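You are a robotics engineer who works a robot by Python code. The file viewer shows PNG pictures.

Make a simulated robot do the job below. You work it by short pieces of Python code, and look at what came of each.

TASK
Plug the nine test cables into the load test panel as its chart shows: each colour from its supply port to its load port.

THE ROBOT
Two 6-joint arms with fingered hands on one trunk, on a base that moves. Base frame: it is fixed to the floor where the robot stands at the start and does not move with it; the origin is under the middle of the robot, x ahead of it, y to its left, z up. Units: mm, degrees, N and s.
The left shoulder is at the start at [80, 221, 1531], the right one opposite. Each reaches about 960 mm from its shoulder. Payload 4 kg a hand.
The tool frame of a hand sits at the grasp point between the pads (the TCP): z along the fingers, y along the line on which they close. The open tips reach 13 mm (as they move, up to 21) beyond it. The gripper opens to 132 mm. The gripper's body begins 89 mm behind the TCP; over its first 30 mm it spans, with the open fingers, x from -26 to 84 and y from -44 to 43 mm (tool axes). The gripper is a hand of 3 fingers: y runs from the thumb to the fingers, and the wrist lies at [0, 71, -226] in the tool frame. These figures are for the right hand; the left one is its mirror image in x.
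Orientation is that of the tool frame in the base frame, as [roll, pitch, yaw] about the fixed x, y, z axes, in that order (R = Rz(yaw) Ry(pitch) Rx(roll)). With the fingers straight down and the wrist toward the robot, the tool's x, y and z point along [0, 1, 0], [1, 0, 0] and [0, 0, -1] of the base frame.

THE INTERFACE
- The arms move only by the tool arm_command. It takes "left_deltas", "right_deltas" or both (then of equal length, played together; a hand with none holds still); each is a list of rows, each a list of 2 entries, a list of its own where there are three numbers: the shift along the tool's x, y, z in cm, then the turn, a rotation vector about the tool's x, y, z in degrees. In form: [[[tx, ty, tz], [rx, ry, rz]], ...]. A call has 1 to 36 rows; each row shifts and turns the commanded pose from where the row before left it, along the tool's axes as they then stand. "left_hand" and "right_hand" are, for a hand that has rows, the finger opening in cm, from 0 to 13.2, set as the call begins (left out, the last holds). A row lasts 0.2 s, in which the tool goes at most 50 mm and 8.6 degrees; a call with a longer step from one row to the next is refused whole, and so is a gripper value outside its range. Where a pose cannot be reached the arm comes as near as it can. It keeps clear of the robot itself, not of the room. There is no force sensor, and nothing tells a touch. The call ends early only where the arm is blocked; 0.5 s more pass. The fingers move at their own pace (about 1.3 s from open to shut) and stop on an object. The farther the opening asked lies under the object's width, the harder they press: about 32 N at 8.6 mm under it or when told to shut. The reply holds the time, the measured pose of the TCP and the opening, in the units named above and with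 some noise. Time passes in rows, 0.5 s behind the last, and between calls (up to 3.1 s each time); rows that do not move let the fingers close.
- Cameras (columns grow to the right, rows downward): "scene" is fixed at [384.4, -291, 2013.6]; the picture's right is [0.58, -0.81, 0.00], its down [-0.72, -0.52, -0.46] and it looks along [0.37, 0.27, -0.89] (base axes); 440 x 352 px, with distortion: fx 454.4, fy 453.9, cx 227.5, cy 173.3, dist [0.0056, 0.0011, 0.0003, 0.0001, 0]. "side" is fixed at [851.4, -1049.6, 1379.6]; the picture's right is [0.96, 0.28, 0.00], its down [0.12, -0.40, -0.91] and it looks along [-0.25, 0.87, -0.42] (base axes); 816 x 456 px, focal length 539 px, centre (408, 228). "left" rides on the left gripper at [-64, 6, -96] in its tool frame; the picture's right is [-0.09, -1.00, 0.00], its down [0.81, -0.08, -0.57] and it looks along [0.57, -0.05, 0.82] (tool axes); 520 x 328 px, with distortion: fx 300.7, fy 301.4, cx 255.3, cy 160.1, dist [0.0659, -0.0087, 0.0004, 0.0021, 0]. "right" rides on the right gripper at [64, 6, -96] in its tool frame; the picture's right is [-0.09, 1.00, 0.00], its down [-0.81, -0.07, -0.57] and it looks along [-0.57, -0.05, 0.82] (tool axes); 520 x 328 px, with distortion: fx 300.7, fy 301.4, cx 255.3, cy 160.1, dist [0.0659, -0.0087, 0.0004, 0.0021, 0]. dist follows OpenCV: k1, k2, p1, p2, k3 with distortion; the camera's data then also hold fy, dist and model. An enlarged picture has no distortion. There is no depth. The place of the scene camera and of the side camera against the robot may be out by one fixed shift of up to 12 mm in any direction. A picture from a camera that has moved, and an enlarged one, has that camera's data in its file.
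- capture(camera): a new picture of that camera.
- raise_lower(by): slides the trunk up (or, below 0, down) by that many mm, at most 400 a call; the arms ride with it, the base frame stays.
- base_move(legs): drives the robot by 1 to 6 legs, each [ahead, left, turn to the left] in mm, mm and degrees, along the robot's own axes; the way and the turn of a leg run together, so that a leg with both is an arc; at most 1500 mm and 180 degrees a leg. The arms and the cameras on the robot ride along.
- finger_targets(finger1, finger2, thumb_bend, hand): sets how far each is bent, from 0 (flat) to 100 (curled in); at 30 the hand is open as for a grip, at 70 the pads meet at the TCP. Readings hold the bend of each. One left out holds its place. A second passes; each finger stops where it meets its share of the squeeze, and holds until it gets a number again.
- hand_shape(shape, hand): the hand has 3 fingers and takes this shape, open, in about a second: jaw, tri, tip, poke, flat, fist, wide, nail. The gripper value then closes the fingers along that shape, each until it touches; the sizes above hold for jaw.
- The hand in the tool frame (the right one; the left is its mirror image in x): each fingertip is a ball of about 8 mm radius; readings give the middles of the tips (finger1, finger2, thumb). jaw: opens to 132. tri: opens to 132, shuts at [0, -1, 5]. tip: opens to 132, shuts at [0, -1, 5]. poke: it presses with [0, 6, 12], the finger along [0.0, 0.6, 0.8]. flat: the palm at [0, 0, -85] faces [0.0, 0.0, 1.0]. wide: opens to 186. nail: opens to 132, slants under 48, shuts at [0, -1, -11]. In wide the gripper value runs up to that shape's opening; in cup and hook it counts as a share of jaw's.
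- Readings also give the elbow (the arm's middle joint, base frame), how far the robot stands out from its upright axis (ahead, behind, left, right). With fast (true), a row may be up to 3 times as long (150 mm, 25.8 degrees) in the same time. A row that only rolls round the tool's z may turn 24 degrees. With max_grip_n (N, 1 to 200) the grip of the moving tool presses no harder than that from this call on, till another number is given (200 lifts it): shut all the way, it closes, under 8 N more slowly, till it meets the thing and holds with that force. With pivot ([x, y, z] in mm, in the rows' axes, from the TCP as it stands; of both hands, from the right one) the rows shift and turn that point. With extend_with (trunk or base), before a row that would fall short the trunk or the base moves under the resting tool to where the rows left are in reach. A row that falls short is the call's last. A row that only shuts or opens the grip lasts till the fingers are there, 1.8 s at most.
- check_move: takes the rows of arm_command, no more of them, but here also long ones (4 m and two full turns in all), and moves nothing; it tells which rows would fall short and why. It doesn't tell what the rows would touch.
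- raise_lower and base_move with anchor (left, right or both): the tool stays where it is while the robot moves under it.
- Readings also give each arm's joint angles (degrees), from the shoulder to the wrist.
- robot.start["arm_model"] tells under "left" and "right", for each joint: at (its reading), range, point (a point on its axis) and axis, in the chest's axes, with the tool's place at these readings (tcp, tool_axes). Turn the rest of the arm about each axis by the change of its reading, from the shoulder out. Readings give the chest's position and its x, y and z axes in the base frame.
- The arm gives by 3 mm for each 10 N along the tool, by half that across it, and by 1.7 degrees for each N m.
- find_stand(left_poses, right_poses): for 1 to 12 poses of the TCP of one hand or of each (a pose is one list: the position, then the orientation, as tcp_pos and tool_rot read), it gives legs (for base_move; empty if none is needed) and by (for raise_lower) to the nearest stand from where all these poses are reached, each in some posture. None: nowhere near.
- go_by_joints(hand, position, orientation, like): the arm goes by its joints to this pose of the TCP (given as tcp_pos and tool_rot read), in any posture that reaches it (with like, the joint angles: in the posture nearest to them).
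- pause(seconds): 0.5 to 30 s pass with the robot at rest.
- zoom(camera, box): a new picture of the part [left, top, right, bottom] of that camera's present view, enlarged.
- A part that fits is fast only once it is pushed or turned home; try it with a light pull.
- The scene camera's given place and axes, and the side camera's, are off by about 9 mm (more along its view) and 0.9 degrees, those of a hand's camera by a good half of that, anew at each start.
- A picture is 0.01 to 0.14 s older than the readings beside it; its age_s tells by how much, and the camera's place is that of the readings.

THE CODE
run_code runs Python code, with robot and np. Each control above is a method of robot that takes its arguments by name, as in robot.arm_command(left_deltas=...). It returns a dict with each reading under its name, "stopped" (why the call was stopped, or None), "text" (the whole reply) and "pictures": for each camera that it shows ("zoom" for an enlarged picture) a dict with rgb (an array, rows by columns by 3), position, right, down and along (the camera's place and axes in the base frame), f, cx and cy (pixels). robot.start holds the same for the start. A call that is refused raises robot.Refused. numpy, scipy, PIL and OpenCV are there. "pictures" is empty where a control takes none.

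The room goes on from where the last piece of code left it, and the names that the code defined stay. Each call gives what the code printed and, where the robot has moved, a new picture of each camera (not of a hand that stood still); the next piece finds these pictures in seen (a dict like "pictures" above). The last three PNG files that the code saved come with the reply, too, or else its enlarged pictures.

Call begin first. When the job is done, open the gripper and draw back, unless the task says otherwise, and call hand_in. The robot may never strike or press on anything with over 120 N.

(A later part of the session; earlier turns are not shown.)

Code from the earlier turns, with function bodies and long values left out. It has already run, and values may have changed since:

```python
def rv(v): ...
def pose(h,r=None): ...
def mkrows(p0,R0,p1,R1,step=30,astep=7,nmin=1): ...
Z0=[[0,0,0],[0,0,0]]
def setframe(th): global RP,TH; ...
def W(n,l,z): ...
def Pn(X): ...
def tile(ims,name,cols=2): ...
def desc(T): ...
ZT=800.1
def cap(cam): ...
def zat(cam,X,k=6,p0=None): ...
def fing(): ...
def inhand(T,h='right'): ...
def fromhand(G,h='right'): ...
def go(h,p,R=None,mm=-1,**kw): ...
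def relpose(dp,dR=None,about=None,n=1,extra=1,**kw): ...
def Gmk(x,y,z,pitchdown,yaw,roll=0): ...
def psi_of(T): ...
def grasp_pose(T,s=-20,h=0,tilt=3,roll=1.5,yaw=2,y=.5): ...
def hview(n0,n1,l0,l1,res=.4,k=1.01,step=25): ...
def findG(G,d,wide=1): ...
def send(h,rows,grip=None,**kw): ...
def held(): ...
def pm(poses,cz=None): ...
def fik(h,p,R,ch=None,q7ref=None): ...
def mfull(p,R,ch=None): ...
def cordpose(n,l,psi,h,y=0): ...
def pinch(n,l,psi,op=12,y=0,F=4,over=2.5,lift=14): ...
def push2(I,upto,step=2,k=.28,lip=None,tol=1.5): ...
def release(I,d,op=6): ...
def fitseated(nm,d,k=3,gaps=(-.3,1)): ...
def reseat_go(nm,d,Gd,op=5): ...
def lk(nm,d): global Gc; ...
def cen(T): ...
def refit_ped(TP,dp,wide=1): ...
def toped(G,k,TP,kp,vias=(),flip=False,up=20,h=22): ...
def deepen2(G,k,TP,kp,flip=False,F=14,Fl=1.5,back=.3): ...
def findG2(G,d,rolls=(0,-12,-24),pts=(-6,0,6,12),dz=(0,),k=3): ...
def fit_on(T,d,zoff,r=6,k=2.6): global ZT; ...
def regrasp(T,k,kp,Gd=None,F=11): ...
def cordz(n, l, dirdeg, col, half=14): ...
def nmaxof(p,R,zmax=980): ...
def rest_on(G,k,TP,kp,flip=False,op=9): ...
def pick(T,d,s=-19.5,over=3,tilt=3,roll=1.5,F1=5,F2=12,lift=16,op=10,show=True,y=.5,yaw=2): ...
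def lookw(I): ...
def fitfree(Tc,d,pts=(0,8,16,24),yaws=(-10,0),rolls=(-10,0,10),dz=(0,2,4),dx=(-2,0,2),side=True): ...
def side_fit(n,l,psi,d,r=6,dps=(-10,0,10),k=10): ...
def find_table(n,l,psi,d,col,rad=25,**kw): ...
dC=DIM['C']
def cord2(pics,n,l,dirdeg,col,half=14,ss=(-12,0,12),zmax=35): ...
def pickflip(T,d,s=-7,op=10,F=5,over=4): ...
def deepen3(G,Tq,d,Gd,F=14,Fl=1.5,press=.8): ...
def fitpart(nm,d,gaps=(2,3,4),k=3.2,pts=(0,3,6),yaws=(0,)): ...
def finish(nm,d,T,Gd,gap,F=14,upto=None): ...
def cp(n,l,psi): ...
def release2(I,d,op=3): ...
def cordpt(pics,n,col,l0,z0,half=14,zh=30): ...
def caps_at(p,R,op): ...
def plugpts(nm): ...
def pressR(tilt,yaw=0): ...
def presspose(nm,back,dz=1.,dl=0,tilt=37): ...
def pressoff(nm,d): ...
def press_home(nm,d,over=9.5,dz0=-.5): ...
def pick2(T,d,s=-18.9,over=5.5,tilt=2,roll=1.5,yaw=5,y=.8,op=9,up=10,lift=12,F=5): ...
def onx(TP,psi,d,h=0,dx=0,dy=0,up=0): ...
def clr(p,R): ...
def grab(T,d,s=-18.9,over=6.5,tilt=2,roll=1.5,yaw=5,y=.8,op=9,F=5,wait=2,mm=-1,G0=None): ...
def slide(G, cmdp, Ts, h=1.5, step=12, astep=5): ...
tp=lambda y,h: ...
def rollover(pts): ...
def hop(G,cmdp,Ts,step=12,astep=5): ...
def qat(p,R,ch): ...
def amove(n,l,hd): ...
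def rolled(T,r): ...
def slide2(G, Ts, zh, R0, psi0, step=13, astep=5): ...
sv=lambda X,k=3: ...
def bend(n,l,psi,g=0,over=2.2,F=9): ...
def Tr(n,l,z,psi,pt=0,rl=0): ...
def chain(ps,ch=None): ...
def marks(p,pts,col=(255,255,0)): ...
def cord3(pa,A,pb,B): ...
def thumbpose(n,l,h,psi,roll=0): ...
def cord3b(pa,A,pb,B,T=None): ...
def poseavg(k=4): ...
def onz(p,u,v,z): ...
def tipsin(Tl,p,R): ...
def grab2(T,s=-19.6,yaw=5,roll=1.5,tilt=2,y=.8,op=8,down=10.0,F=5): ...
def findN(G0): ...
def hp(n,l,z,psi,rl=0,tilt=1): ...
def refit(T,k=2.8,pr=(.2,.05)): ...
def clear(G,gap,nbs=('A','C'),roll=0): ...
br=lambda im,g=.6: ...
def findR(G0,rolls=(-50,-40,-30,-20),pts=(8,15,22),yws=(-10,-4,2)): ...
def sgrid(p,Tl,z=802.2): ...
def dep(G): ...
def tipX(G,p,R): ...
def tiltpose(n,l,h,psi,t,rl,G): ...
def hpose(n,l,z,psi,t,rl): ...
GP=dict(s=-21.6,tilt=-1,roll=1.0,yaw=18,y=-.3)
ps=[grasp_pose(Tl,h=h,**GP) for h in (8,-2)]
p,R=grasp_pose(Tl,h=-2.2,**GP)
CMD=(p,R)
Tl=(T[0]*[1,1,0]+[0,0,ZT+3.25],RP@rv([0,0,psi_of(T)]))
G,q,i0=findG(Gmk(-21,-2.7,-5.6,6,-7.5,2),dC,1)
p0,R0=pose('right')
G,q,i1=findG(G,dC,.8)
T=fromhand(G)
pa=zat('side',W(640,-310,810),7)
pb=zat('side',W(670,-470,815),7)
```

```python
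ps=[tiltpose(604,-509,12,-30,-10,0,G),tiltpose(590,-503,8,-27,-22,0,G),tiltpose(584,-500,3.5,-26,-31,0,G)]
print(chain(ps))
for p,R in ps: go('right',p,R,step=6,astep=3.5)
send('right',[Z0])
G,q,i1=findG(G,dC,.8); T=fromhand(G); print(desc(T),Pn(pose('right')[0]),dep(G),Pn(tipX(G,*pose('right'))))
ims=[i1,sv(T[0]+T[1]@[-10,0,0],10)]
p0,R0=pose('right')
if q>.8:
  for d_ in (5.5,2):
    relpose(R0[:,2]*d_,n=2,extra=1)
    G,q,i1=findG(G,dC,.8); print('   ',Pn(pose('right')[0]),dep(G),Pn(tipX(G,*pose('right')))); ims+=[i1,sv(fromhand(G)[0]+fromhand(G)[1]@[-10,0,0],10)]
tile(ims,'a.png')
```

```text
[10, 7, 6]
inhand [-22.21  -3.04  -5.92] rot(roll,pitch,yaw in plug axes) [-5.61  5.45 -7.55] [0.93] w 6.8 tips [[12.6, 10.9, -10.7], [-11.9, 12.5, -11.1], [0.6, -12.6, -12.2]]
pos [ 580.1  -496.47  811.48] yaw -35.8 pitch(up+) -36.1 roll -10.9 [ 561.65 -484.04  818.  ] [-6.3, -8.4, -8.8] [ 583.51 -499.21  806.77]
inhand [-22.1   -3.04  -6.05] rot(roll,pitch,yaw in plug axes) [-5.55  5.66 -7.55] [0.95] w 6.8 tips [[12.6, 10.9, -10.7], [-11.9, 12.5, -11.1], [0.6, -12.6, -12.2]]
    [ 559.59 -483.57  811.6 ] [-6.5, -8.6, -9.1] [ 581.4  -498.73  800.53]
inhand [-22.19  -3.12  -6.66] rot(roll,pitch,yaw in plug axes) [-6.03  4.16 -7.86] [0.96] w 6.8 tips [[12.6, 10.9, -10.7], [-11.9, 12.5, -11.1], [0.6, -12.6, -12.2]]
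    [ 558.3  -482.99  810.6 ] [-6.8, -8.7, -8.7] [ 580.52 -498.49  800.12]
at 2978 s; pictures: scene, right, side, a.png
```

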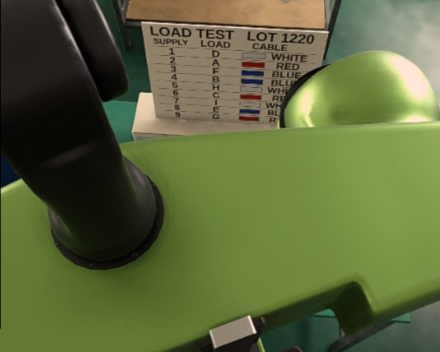

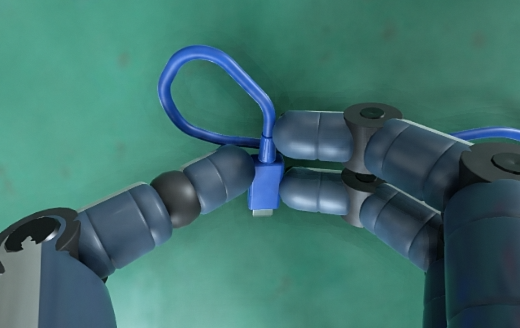

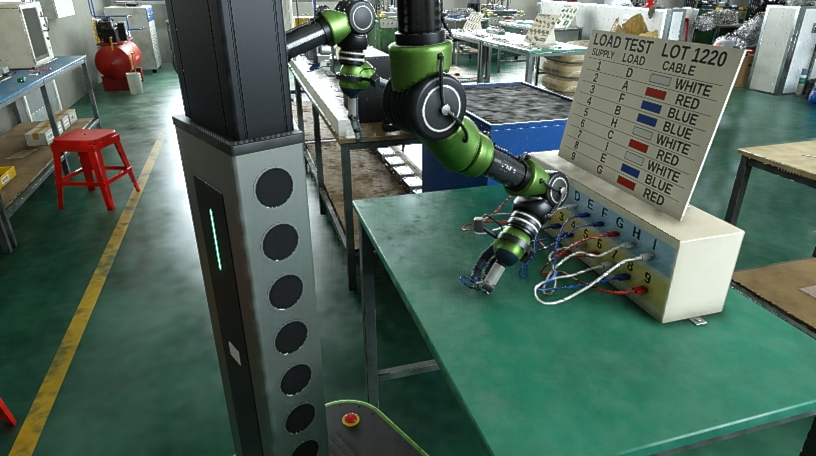

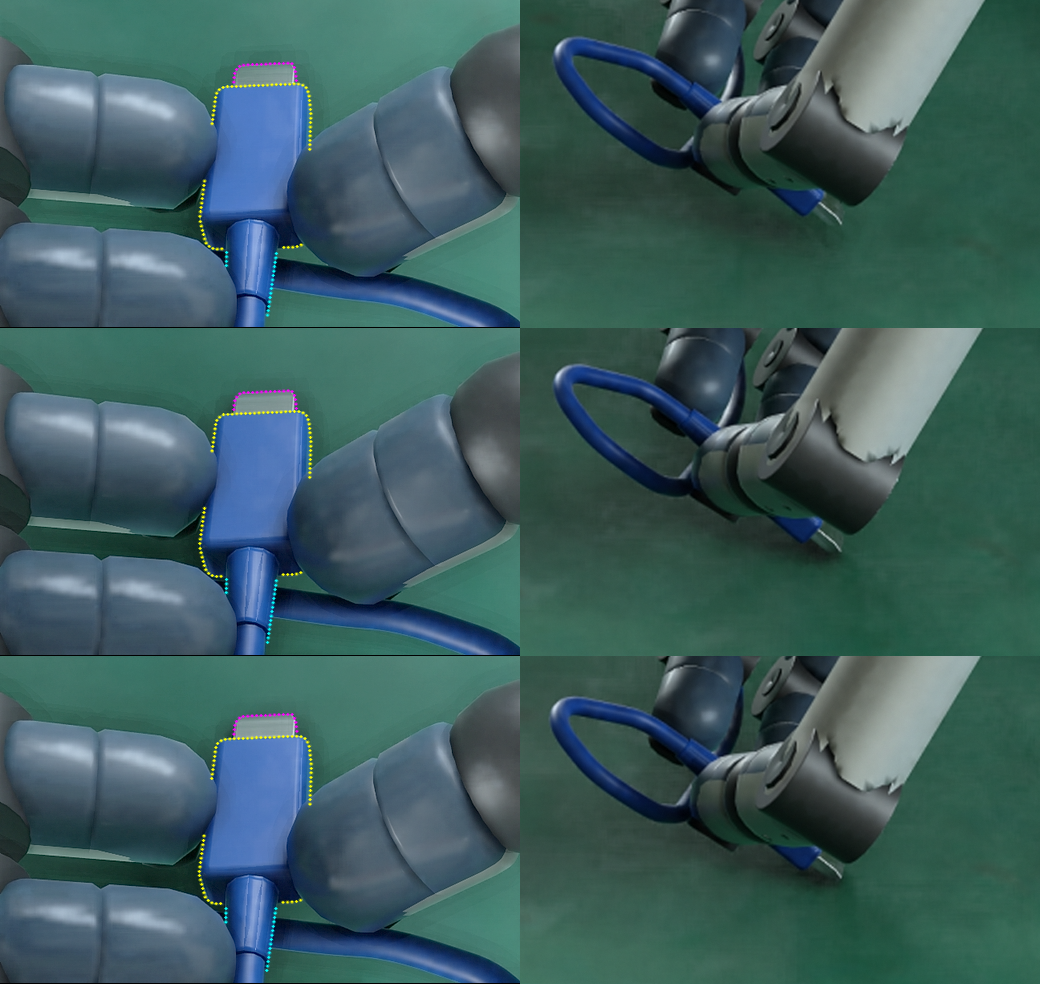

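```python
ims=[]
for d_ in (1.3,1.3):
    relpose(R0[:,2]*d_,n=2,extra=1)
    G,q,i1=findG((G[0]+[0,0,-.7],G[1]@rv([0,-2,0])),dC,.8); print('   ',Pn(pose('right')[0]),dep(G),Pn(tipX(G,*pose('right')))); ims+=[i1,sv(fromhand(G)[0]+fromhand(G)[1]@[-10,0,0],10)]
    if dep(G)[0]<-8.7: break
tile(ims,'a.png')
```

```text
inhand [-22.25  -3.18  -7.8 ] rot(roll,pitch,yaw in plug axes) [-6.89  0.92 -8.29] [0.97] w 6.7 tips [[12.6, 10.9, -10.7], [-11.9, 12.5, -11.1], [0.6, -12.6, -12.2]]
    [ 557.21 -482.66  809.6 ] [-7.2, -8.7, -7.8] [ 580.18 -498.65  800.33]
inhand [-22.4   -3.39  -8.93] rot(roll,pitch,yaw in plug axes) [-8.89 -3.05 -9.29] [0.96] w 6.9 tips [[12.6, 10.9, -10.7], [-11.9, 12.5, -11.1], [-0.4, -11.9, -12.3]]
    [ 557.36 -483.35  807.6 ] [-7.3, -8.5, -6.3] [ 581.1  -500.09  799.59]
at 2980 s; pictures: scene, side, a.png
```

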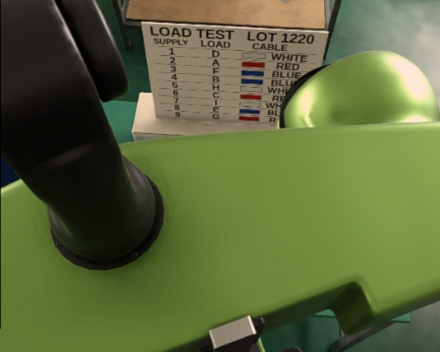

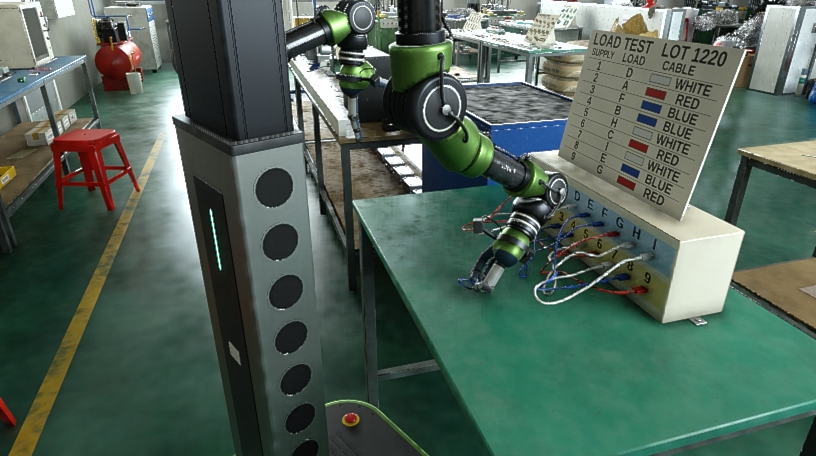

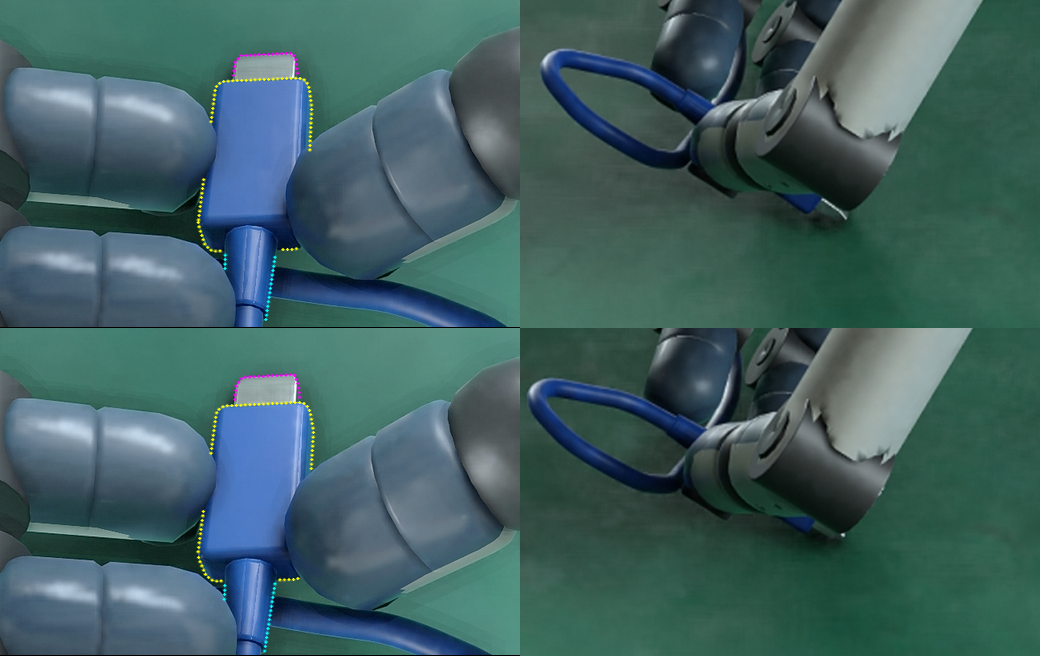

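```python
relpose(-R0[:,2]*10,n=3)
ps=[hpose(570,-485,825,-22,-15,0),hpose(580,-460,850,-8,0,0),hpose(570,-390,872,10,0,0)]
print(chain(ps))
for p,R in ps: go('right',p,R,step=10,astep=4)
send('right',[Z0])
G,q,i1=findG(G,dC,.8); print(dep(G))
PA=cap('right'); PB=zat('side',W(640,-310,820),6)
tile([i1,PA['rgb'],PB['rgb']],'a.png')
```

```text
[6, 8, 7]
inhand [-23.07  -3.69  -7.34] rot(roll,pitch,yaw in plug axes) [-12.37  -1.7   -9.63] [0.99] w 6.8 tips [[11.9, 11.7, -10.9], [-11.9, 12.5, -11.1], [-0.4, -11.9, -12.3]]
[-5.5, -7.6, -5.2]
at 2987 s; pictures: scene, right, side, a.png
```

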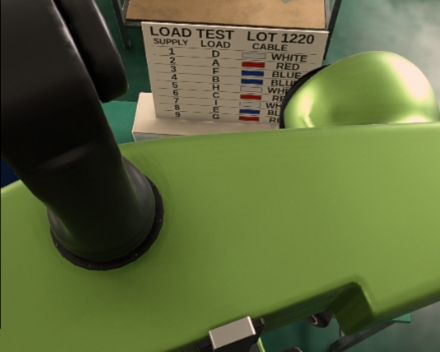

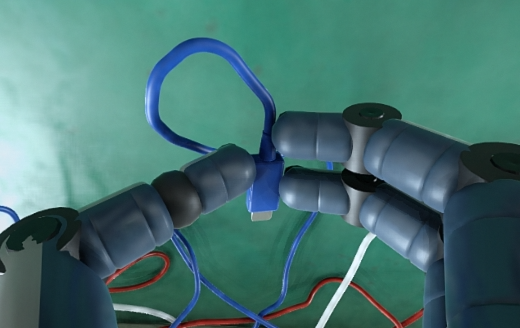

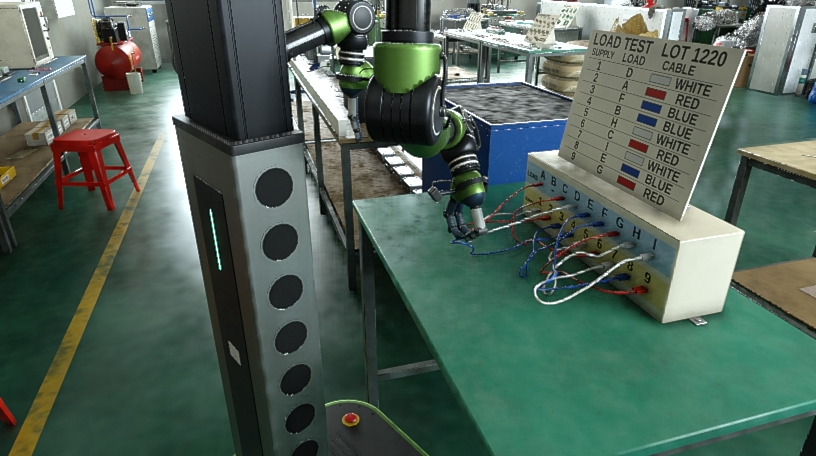

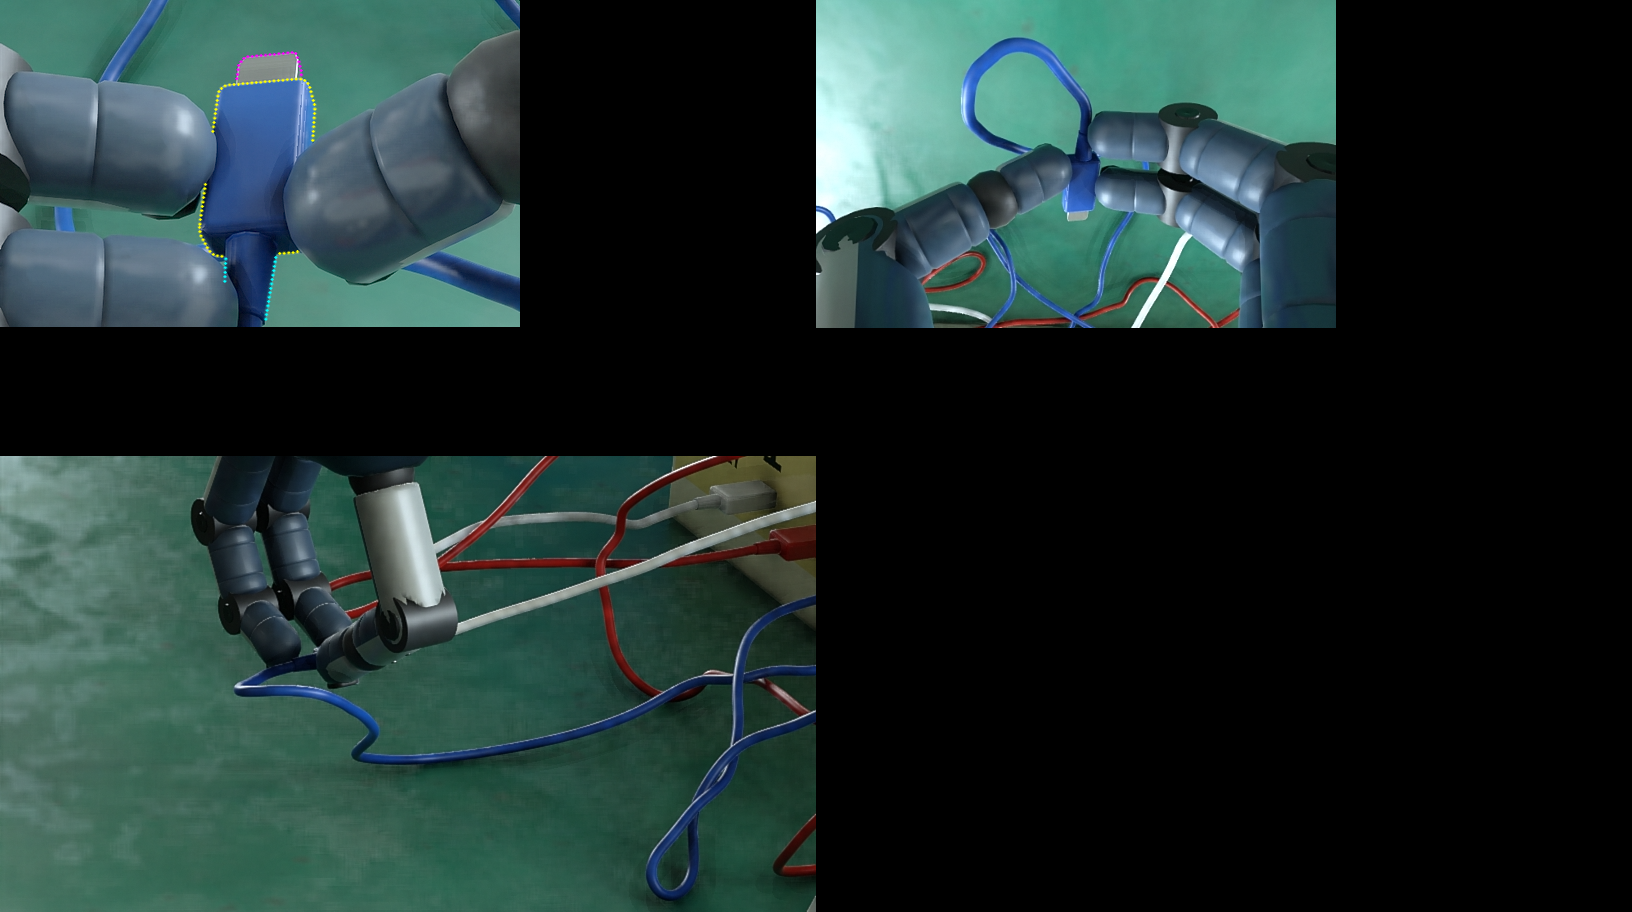

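```python
ims=[]
for z in (840,818):
    go('right',*hpose(572,-388,z,12,0,2),step=8); send('right',[Z0])
    G,q,i1=findG(G,dC,.7); T=fromhand(G); print(dep(G))
    Tl=(T[0]*[1,1,0]+[0,0,ZT+3.25],RP@rv([0,0,psi_of(T)]))
    ims+=[sgrid(zat('right',T[0]+T[1]@[-14,0,0],1.3),Tl),sv(T[0]+T[1]@[-10,0,-10],6)]
tile(ims,'a.png')
```

```text
inhand [-23.08  -3.67  -7.3 ] rot(roll,pitch,yaw in plug axes) [-12.58  -1.74  -9.65] [0.97] w 6.8 tips [[11.9, 11.7, -10.9], [-11.9, 12.5, -11.1], [-0.4, -11.9, -12.3]]
[-5.4, -7.5, -5.1]
inhand [-23.24  -3.69  -7.15] rot(roll,pitch,yaw in plug axes) [-12.57  -1.86  -9.76] [0.94] w 6.8 tips [[11.9, 11.7, -10.9], [-11.9, 12.5, -11.1], [-0.4, -11.9, -12.3]]
[-5.2, -7.3, -4.9]
at 2991 s; pictures: scene, right, side, a.png
```

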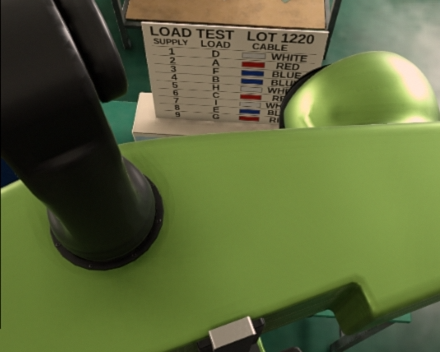

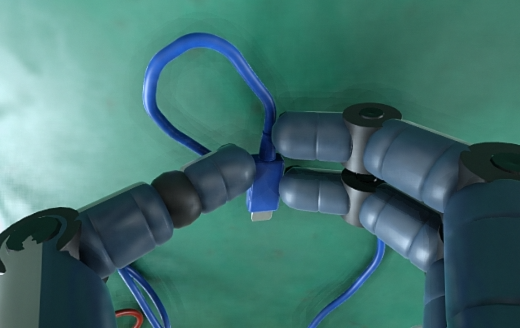

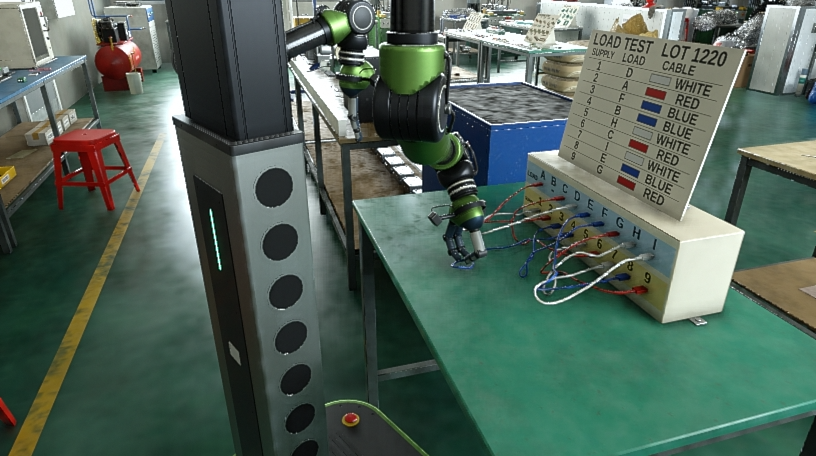

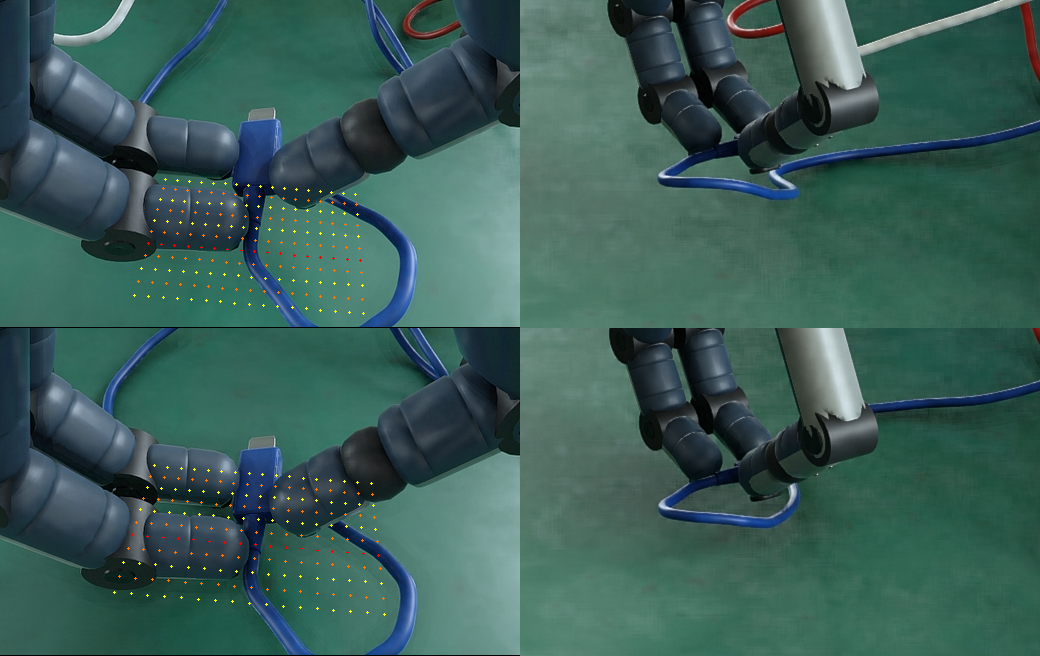

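```python
go('right',*hpose(572,-388,807,12,0,2),step=4); send('right',[Z0])
G,q,i1=findG(G,dC,.7); T=fromhand(G); print(dep(G),desc(T),Pn(pose('right')[0]))
Tl=(T[0]*[1,1,0]+[0,0,ZT+3.25],RP@rv([0,0,psi_of(T)]))
PB=zat('side',T[0]+T[1]@[-10,0,-5],11)
def sgrid2(p,Tl,z=802.2,flip=False):
    a=sgrid(p,Tl,z); return a if flip else a[::-1,::-1]
tile([sgrid(zat('right',T[0]+T[1]@[-14,0,0],1.3),Tl),sgrid(zat('right',T[0]+T[1]@[-14,0,0],2.4),Tl),sgrid2(PB,Tl)],'a.png')
```

```text
inhand [-23.36  -3.71  -7.03] rot(roll,pitch,yaw in plug axes) [-12.81  -1.87  -9.83] [0.97] w 6.8 tips [[11.9, 11.7, -10.9], [-11.9, 12.5, -11.1], [-0.4, -11.9, -12.3]]
[-5.1, -7.2, -4.7] pos [ 596.79 -386.69  815.25] yaw 2.6 pitch(up+) 3.3 roll -14.6 [ 573.22 -388.16  808.1 ]
at 2992 s; pictures: scene, right, side, a.png
```

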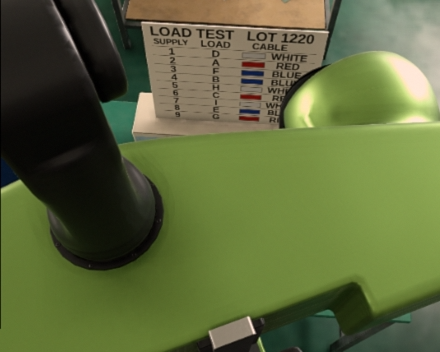

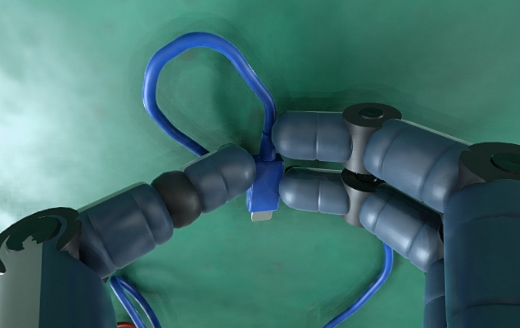

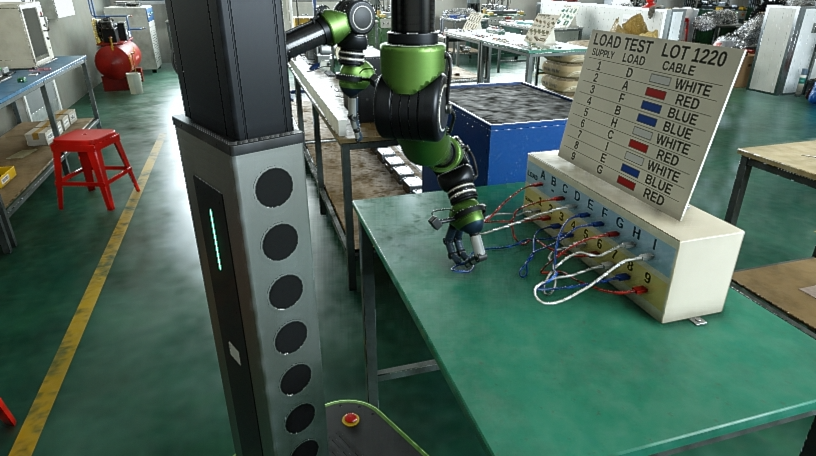

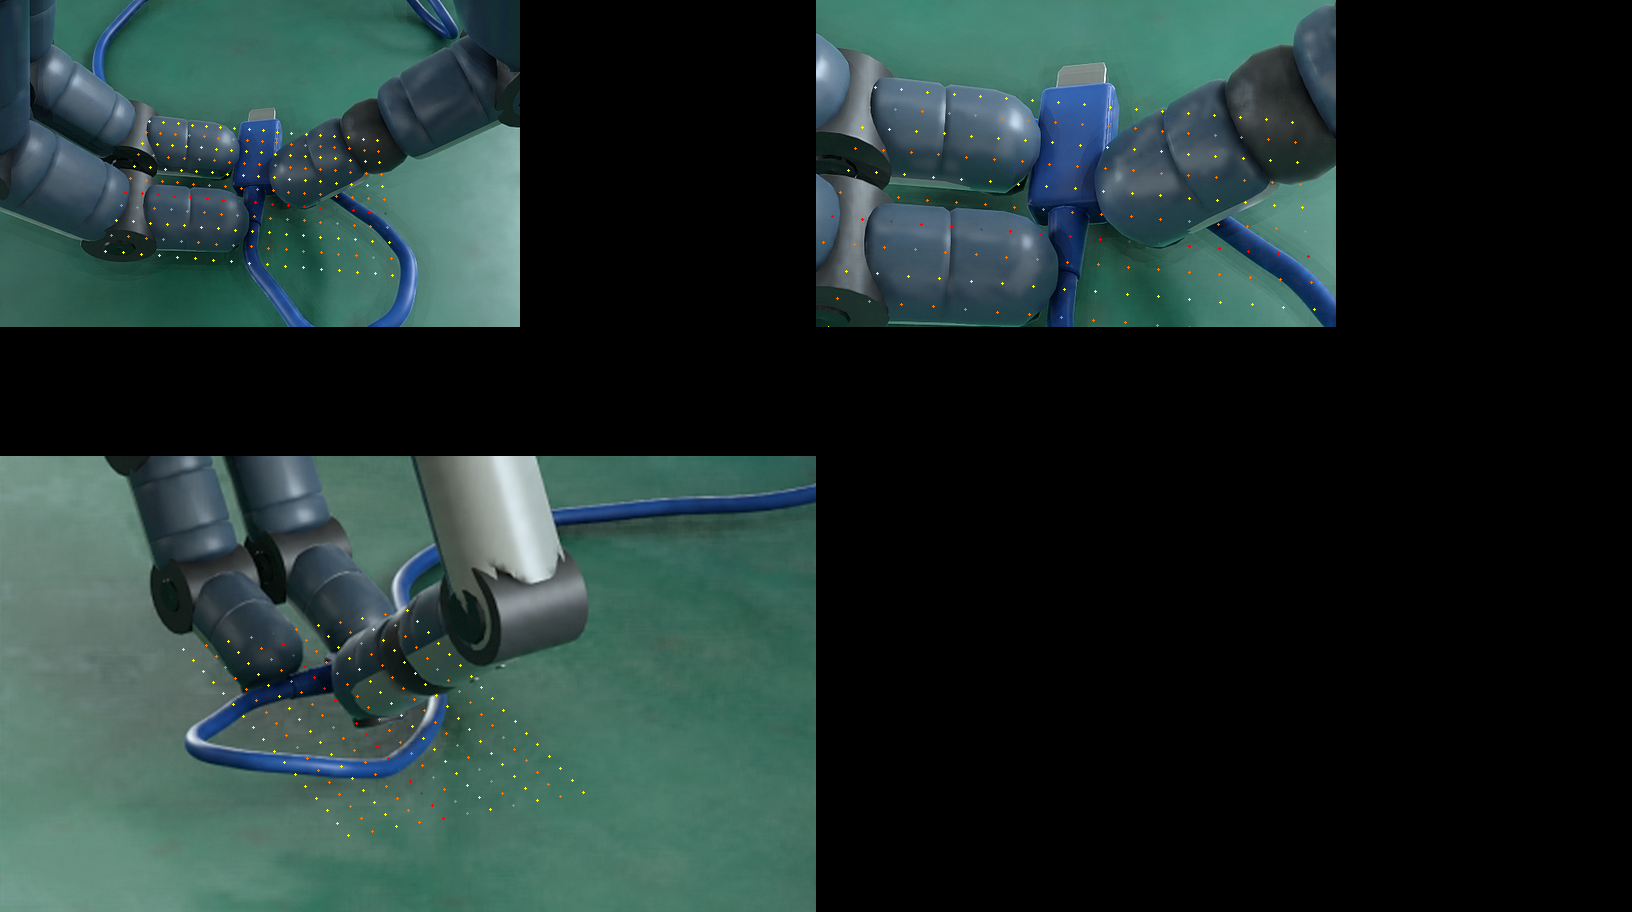

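```python
fw=Tl[1][:,0]
relpose(7*fw,n=3); relpose(W(0,0,-3),n=2); send('right',[Z0])
G,q,i1=findG(G,dC,.7); T=fromhand(G); print(dep(G),desc(T),Pn(pose('right')[0]))
Tl=(T[0]*[1,1,0]+[0,0,ZT+3.25],RP@rv([0,0,psi_of(T)]))
PB=zat('side',T[0]+T[1]@[-10,0,-5],14)
tile([sgrid(zat('right',T[0]+T[1]@[-14,0,0],1.3),Tl),sgrid(zat('right',T[0]+T[1]@[-14,0,0],2.4),Tl),sgrid2(PB,Tl)[64:392,148:668],PB['rgb'][64:392,148:668]],'a.png')
```

```text
inhand [-23.12  -3.67  -7.28] rot(roll,pitch,yaw in plug axes) [-12.35  -1.68  -9.54] [0.95] w 6.8 tips [[11.9, 11.7, -10.9], [-11.9, 12.5, -11.1], [-0.4, -11.9, -12.3]]
[-5.4, -7.5, -5.2] pos [ 604.68 -386.73  811.2 ] yaw 2.8 pitch(up+) 3.0 roll -14.1 [ 581.35 -388.2   803.8 ]
at 2994 s; pictures: scene, right, side, a.png
```

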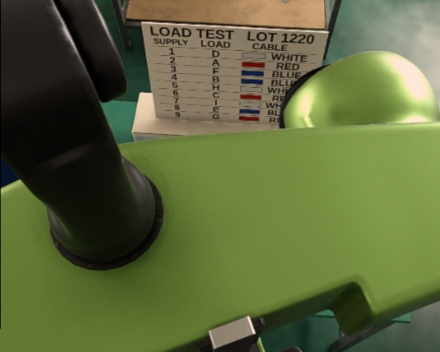

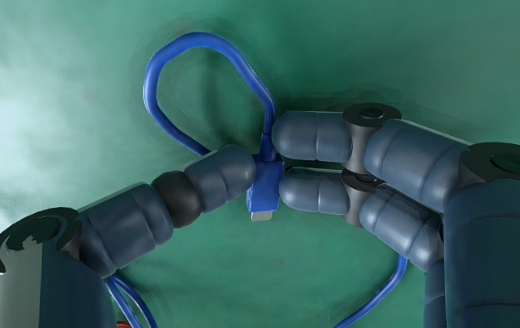

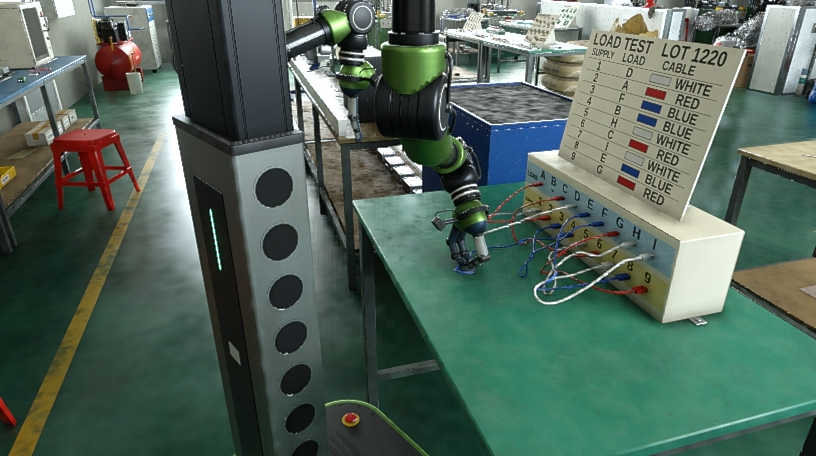

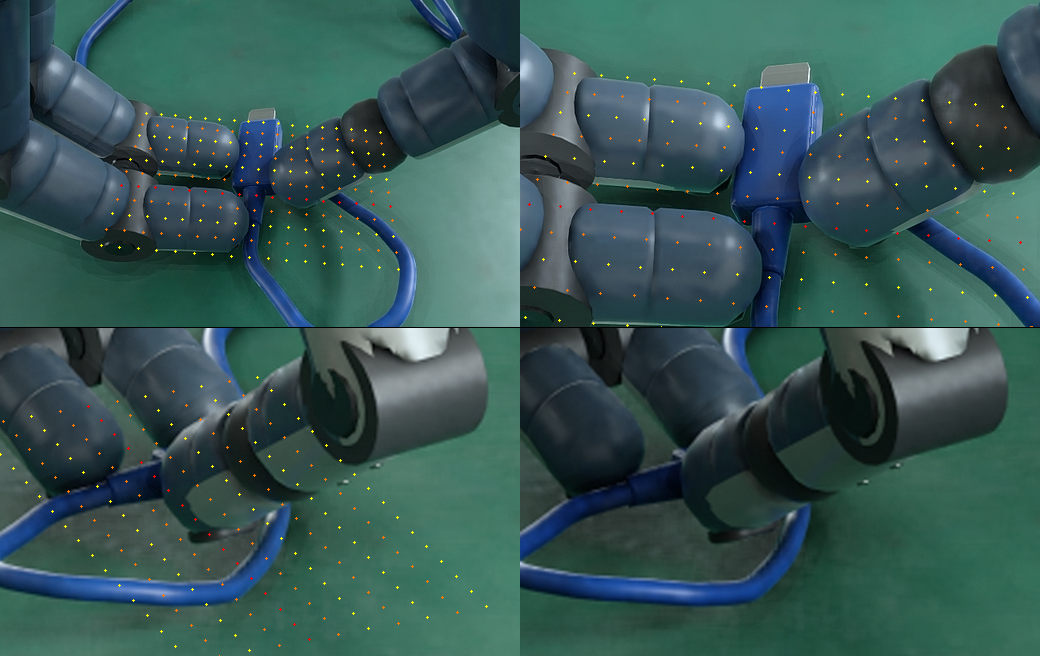

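```python
relpose(1.5*fw,n=1,extra=0); relpose(W(0,0,-3),n=2,extra=0)
send('right',[Z0]*2,grip=0,max_grip_n=1.5)
ims=[]
for d_ in (2,2):
    relpose(W(0,0,-d_),n=2,extra=1)
    G,q,i1=findG((G[0]+[.3,0,-.8],G[1]@rv([3,-1,0])),dC,.9); T=fromhand(G); print('   ',Pn(pose('right')[0]),dep(G))
    ims+=[i1,sv(T[0]+T[1]@[-10,0,0],12)]
tile(ims,'a.png')
```

```text
inhand [-23.15  -4.97  -9.03] rot(roll,pitch,yaw in plug axes) [-18.9   -5.97 -13.34] [0.9] w 7.3 tips [[12.8, 10.3, -10.9], [-11.9, 12.5, -11.1], [0.0, -12.7, -12.6]]
    [ 581.49 -388.17  799.8 ] [-5.4, -7.9, -3.4]
inhand [-23.28  -4.86 -10.83] rot(roll,pitch,yaw in plug axes) [-13.04  -7.55 -13.1 ] [0.98] w 7.3 tips [[12.8, 10.3, -10.9], [-11.9, 12.5, -11.1], [0.0, -12.7, -12.6]]
    [ 581.97 -388.35  797.6 ] [-7.6, -8.7, -4.8]
at 2998 s; pictures: scene, right, side, a.png
```

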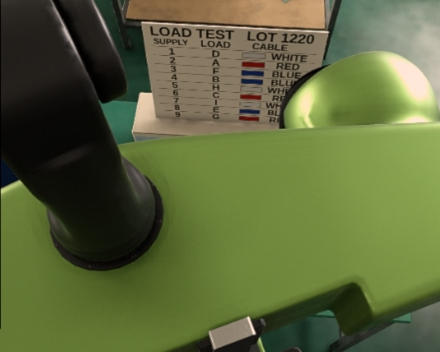

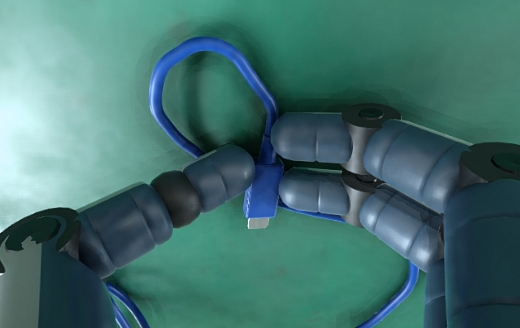

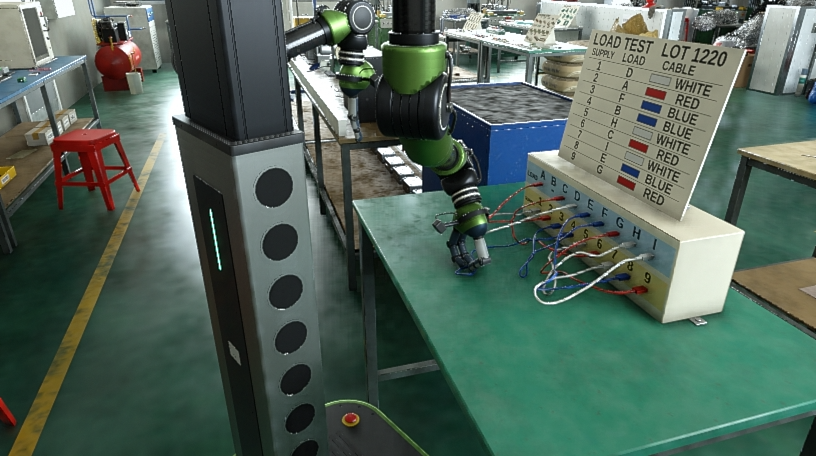

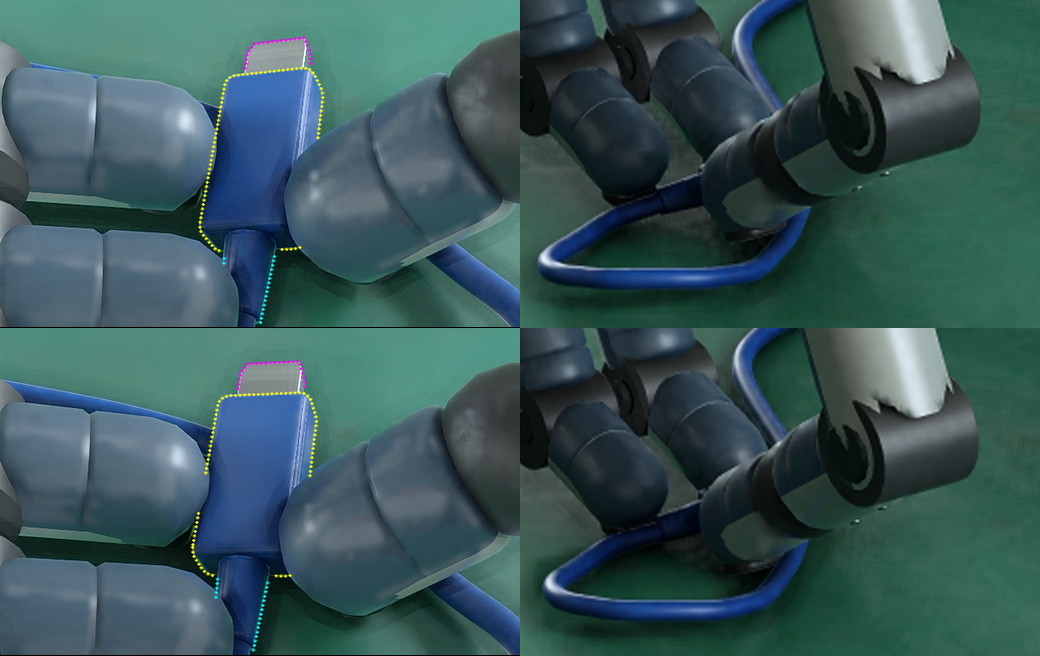

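```python
relpose(W(0,0,1.2),n=1)
send('right',[Z0]*4,grip=16,max_grip_n=200); print(fing(),Pn(pose('right')[0]))
Tc=fromhand(G); Tc=(Tc[0]*[1,1,0]+[0,0,808],RP@rv([0,0,psi_of(Tc)]))
T,ims=fitfree(Tc,dC,pts=(-6,0,6,12),yaws=(-12,-6,0,6),rolls=(-5,5),dz=(-2,0),dx=(-2,0,2),side=False)
Tl=(T[0]*[1,1,0]+[0,0,ZT+3.25],RP@rv([0,0,psi_of(T)])); print(tipsin(Tl,*pose('right')),dep(inhand(T)))
tile(ims+[sv(T[0]+T[1]@[-10,0,0],12),sgrid(zat('right',T[0]+T[1]@[-18,0,0],1.6),Tl)],'a.png')
```

```text
w 16.3 tips [[12.8, 16.2, -11.3], [-11.8, 16.0, -11.5], [0.0, -18.6, -11.6]] [ 582.08 -388.18  797.8 ]
hand pos [ 605.48 -390.87  810.31] yaw -1.9 pitch(up+) 4.6 roll -3.7 [0.38] inhand [-22.33  -7.93 -12.24] rot(roll,pitch,yaw in plug axes) [ -2.27  -3.89 -14.13]
[array([-39.9,  14.9,   8.4]), array([-16. ,  20.7,   8.6]), array([-19.1, -15.7,   9.9])] [-11.2, -10.9, -9.6]
at 3001 s; pictures: scene, right, side, a.png
```

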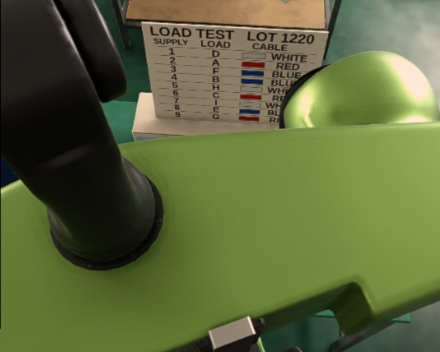

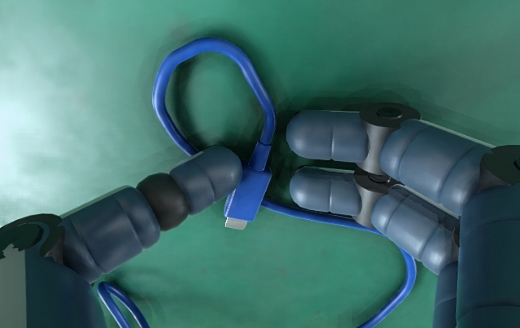

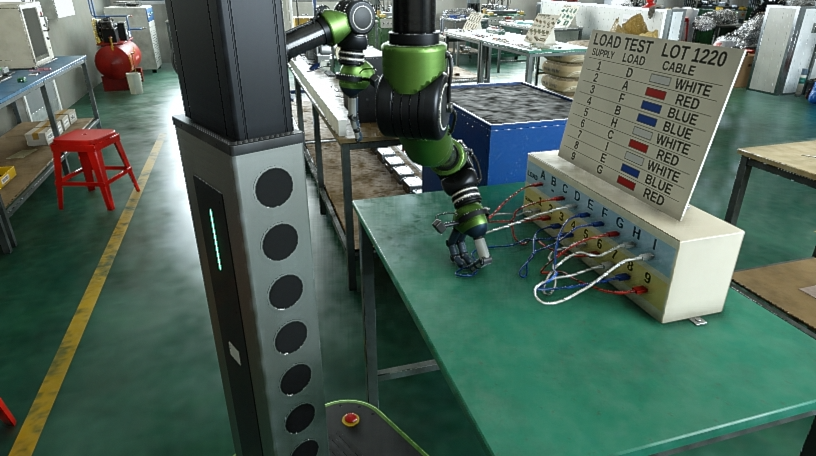

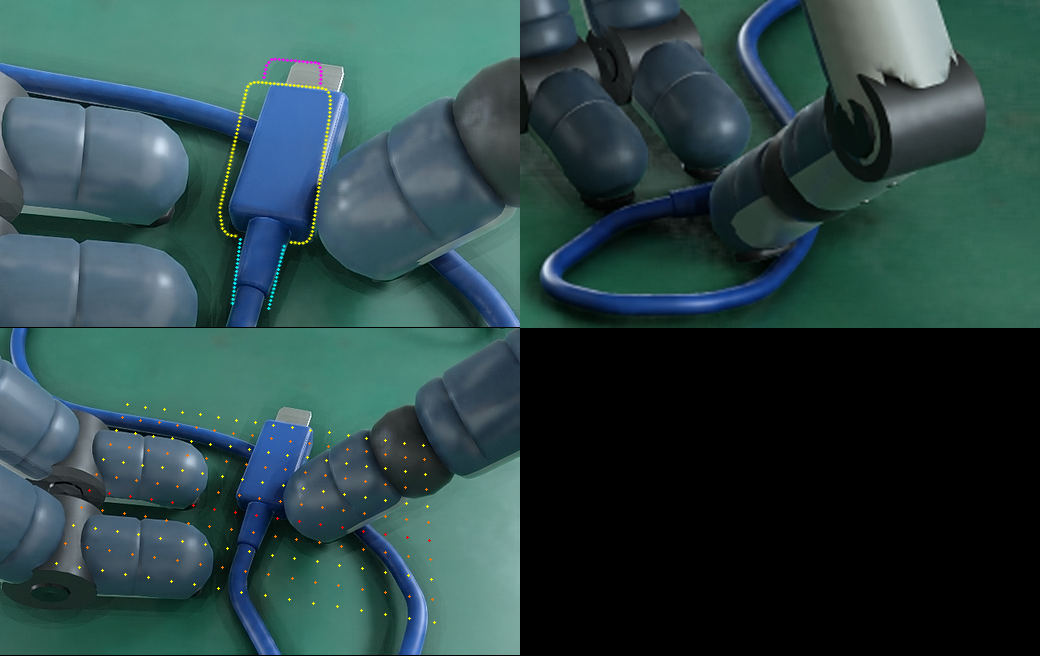

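```python
send('right',[Z0]*2,grip=21); relpose(W(0,-2,3),n=2); relpose(W(0,-2,12),n=4); send('right',[Z0]*2)
im=hview(545,645,-440,-340,.25)
tile([im,sv(W(595,-392,805),10),cap('right')['rgb']],'a.png'); print(Pn(pose('right')[0]))
```

```text
[ 581.38 -391.17  812.7 ]
at 3004 s; pictures: scene, right, side, a.png
```

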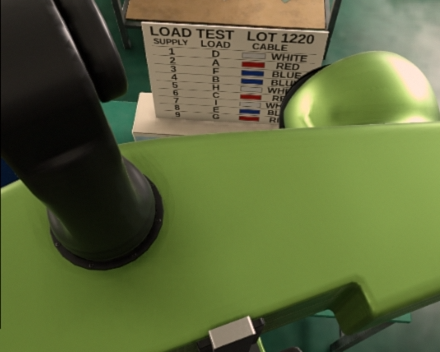

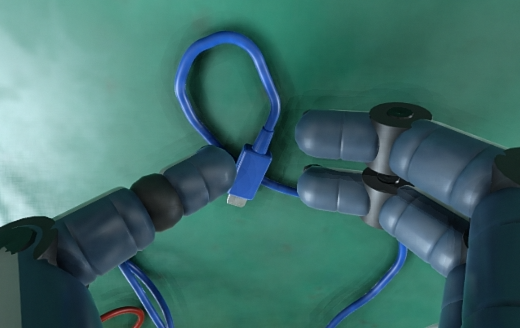

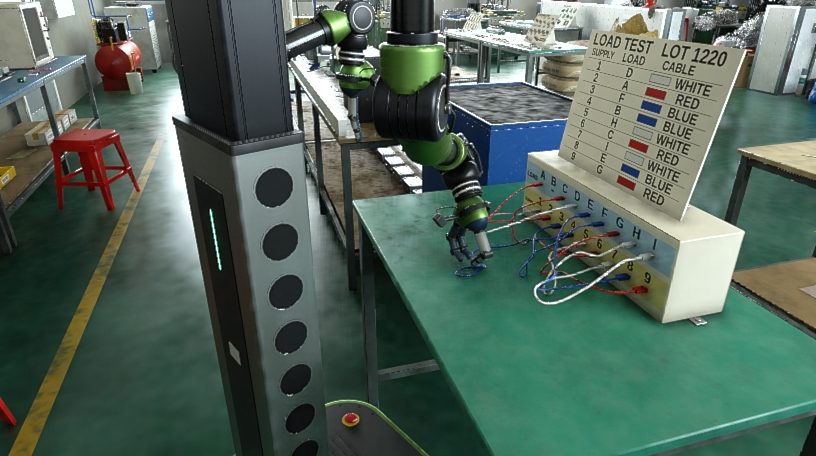

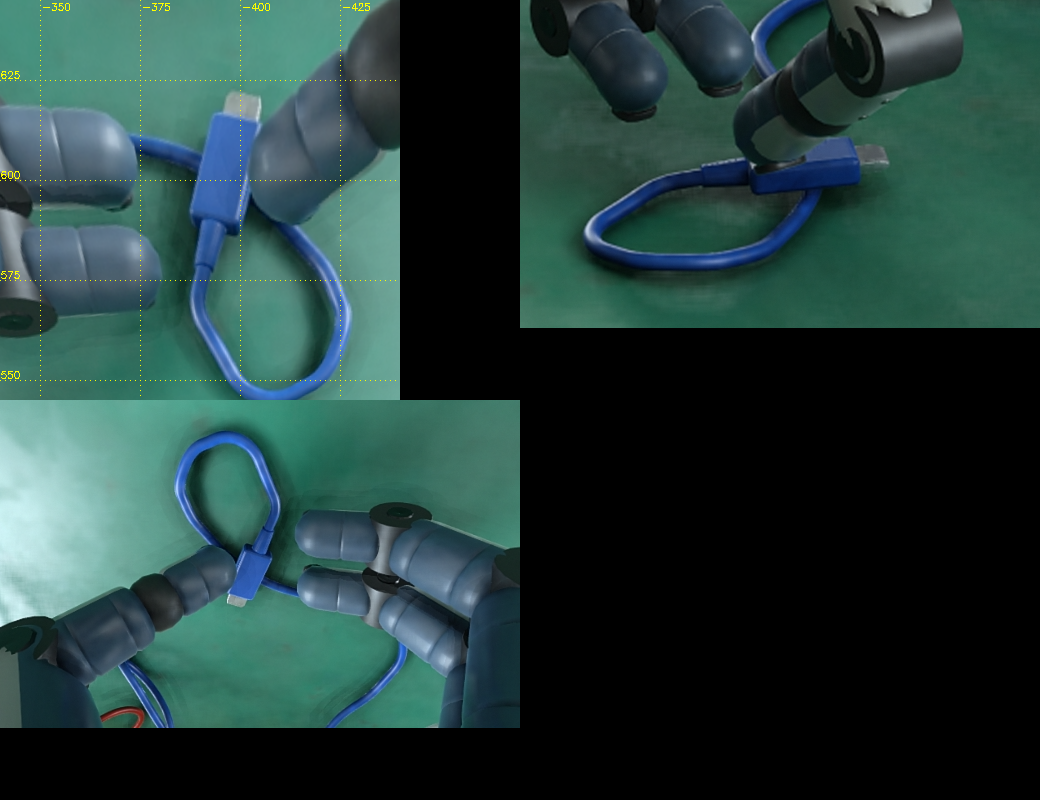

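```python
go('right',*hpose(588,-394,815,-8,0,1.2),step=5,astep=4); send('right',[Z0]*2)
Tc=Tr(610,-398,807.3,-12,2)
T,ims=fitfree(Tc,dC,pts=(-4,0,5),yaws=(-6,0,6),rolls=(-6,0,6),dz=(-1,1),dx=(-3,0,3))
Tl=(T[0]*[1,1,0]+[0,0,ZT+3.25],RP@rv([0,0,psi_of(T)])); print(tipsin(Tl,*pose('right')))
PW=zat('right',T[0]+T[1]@[-16,0,0],1.8)
tile(ims+[sgrid(PW,Tl),sgrid2(zat('side',T[0]+T[1]@[-16,0,-4],13),Tl)[64:392,148:668]],'a.png')
```

```text
hand pos [ 609.16 -400.72  806.99] yaw -15.1 pitch(up+) 5.6 roll -2.5 [1.0] inhand [-22.46  -1.45   7.55] rot(roll,pitch,yaw in plug axes) [-1.25 -5.34 -7.09]
side pos [ 610.19 -398.74  807.13] yaw -15.4 pitch(up+) 6.0 roll -1.0 [0.96] inhand [-23.2    0.65   7.36] rot(roll,pitch,yaw in plug axes) [ 0.23 -5.79 -7.34]
[array([-36.6,  15.8,  25.2]), array([-13.5,  19.4,  24.5]), array([-20.1, -19.9,  27.8])]
at 3007 s; pictures: scene, right, side, a.png
```

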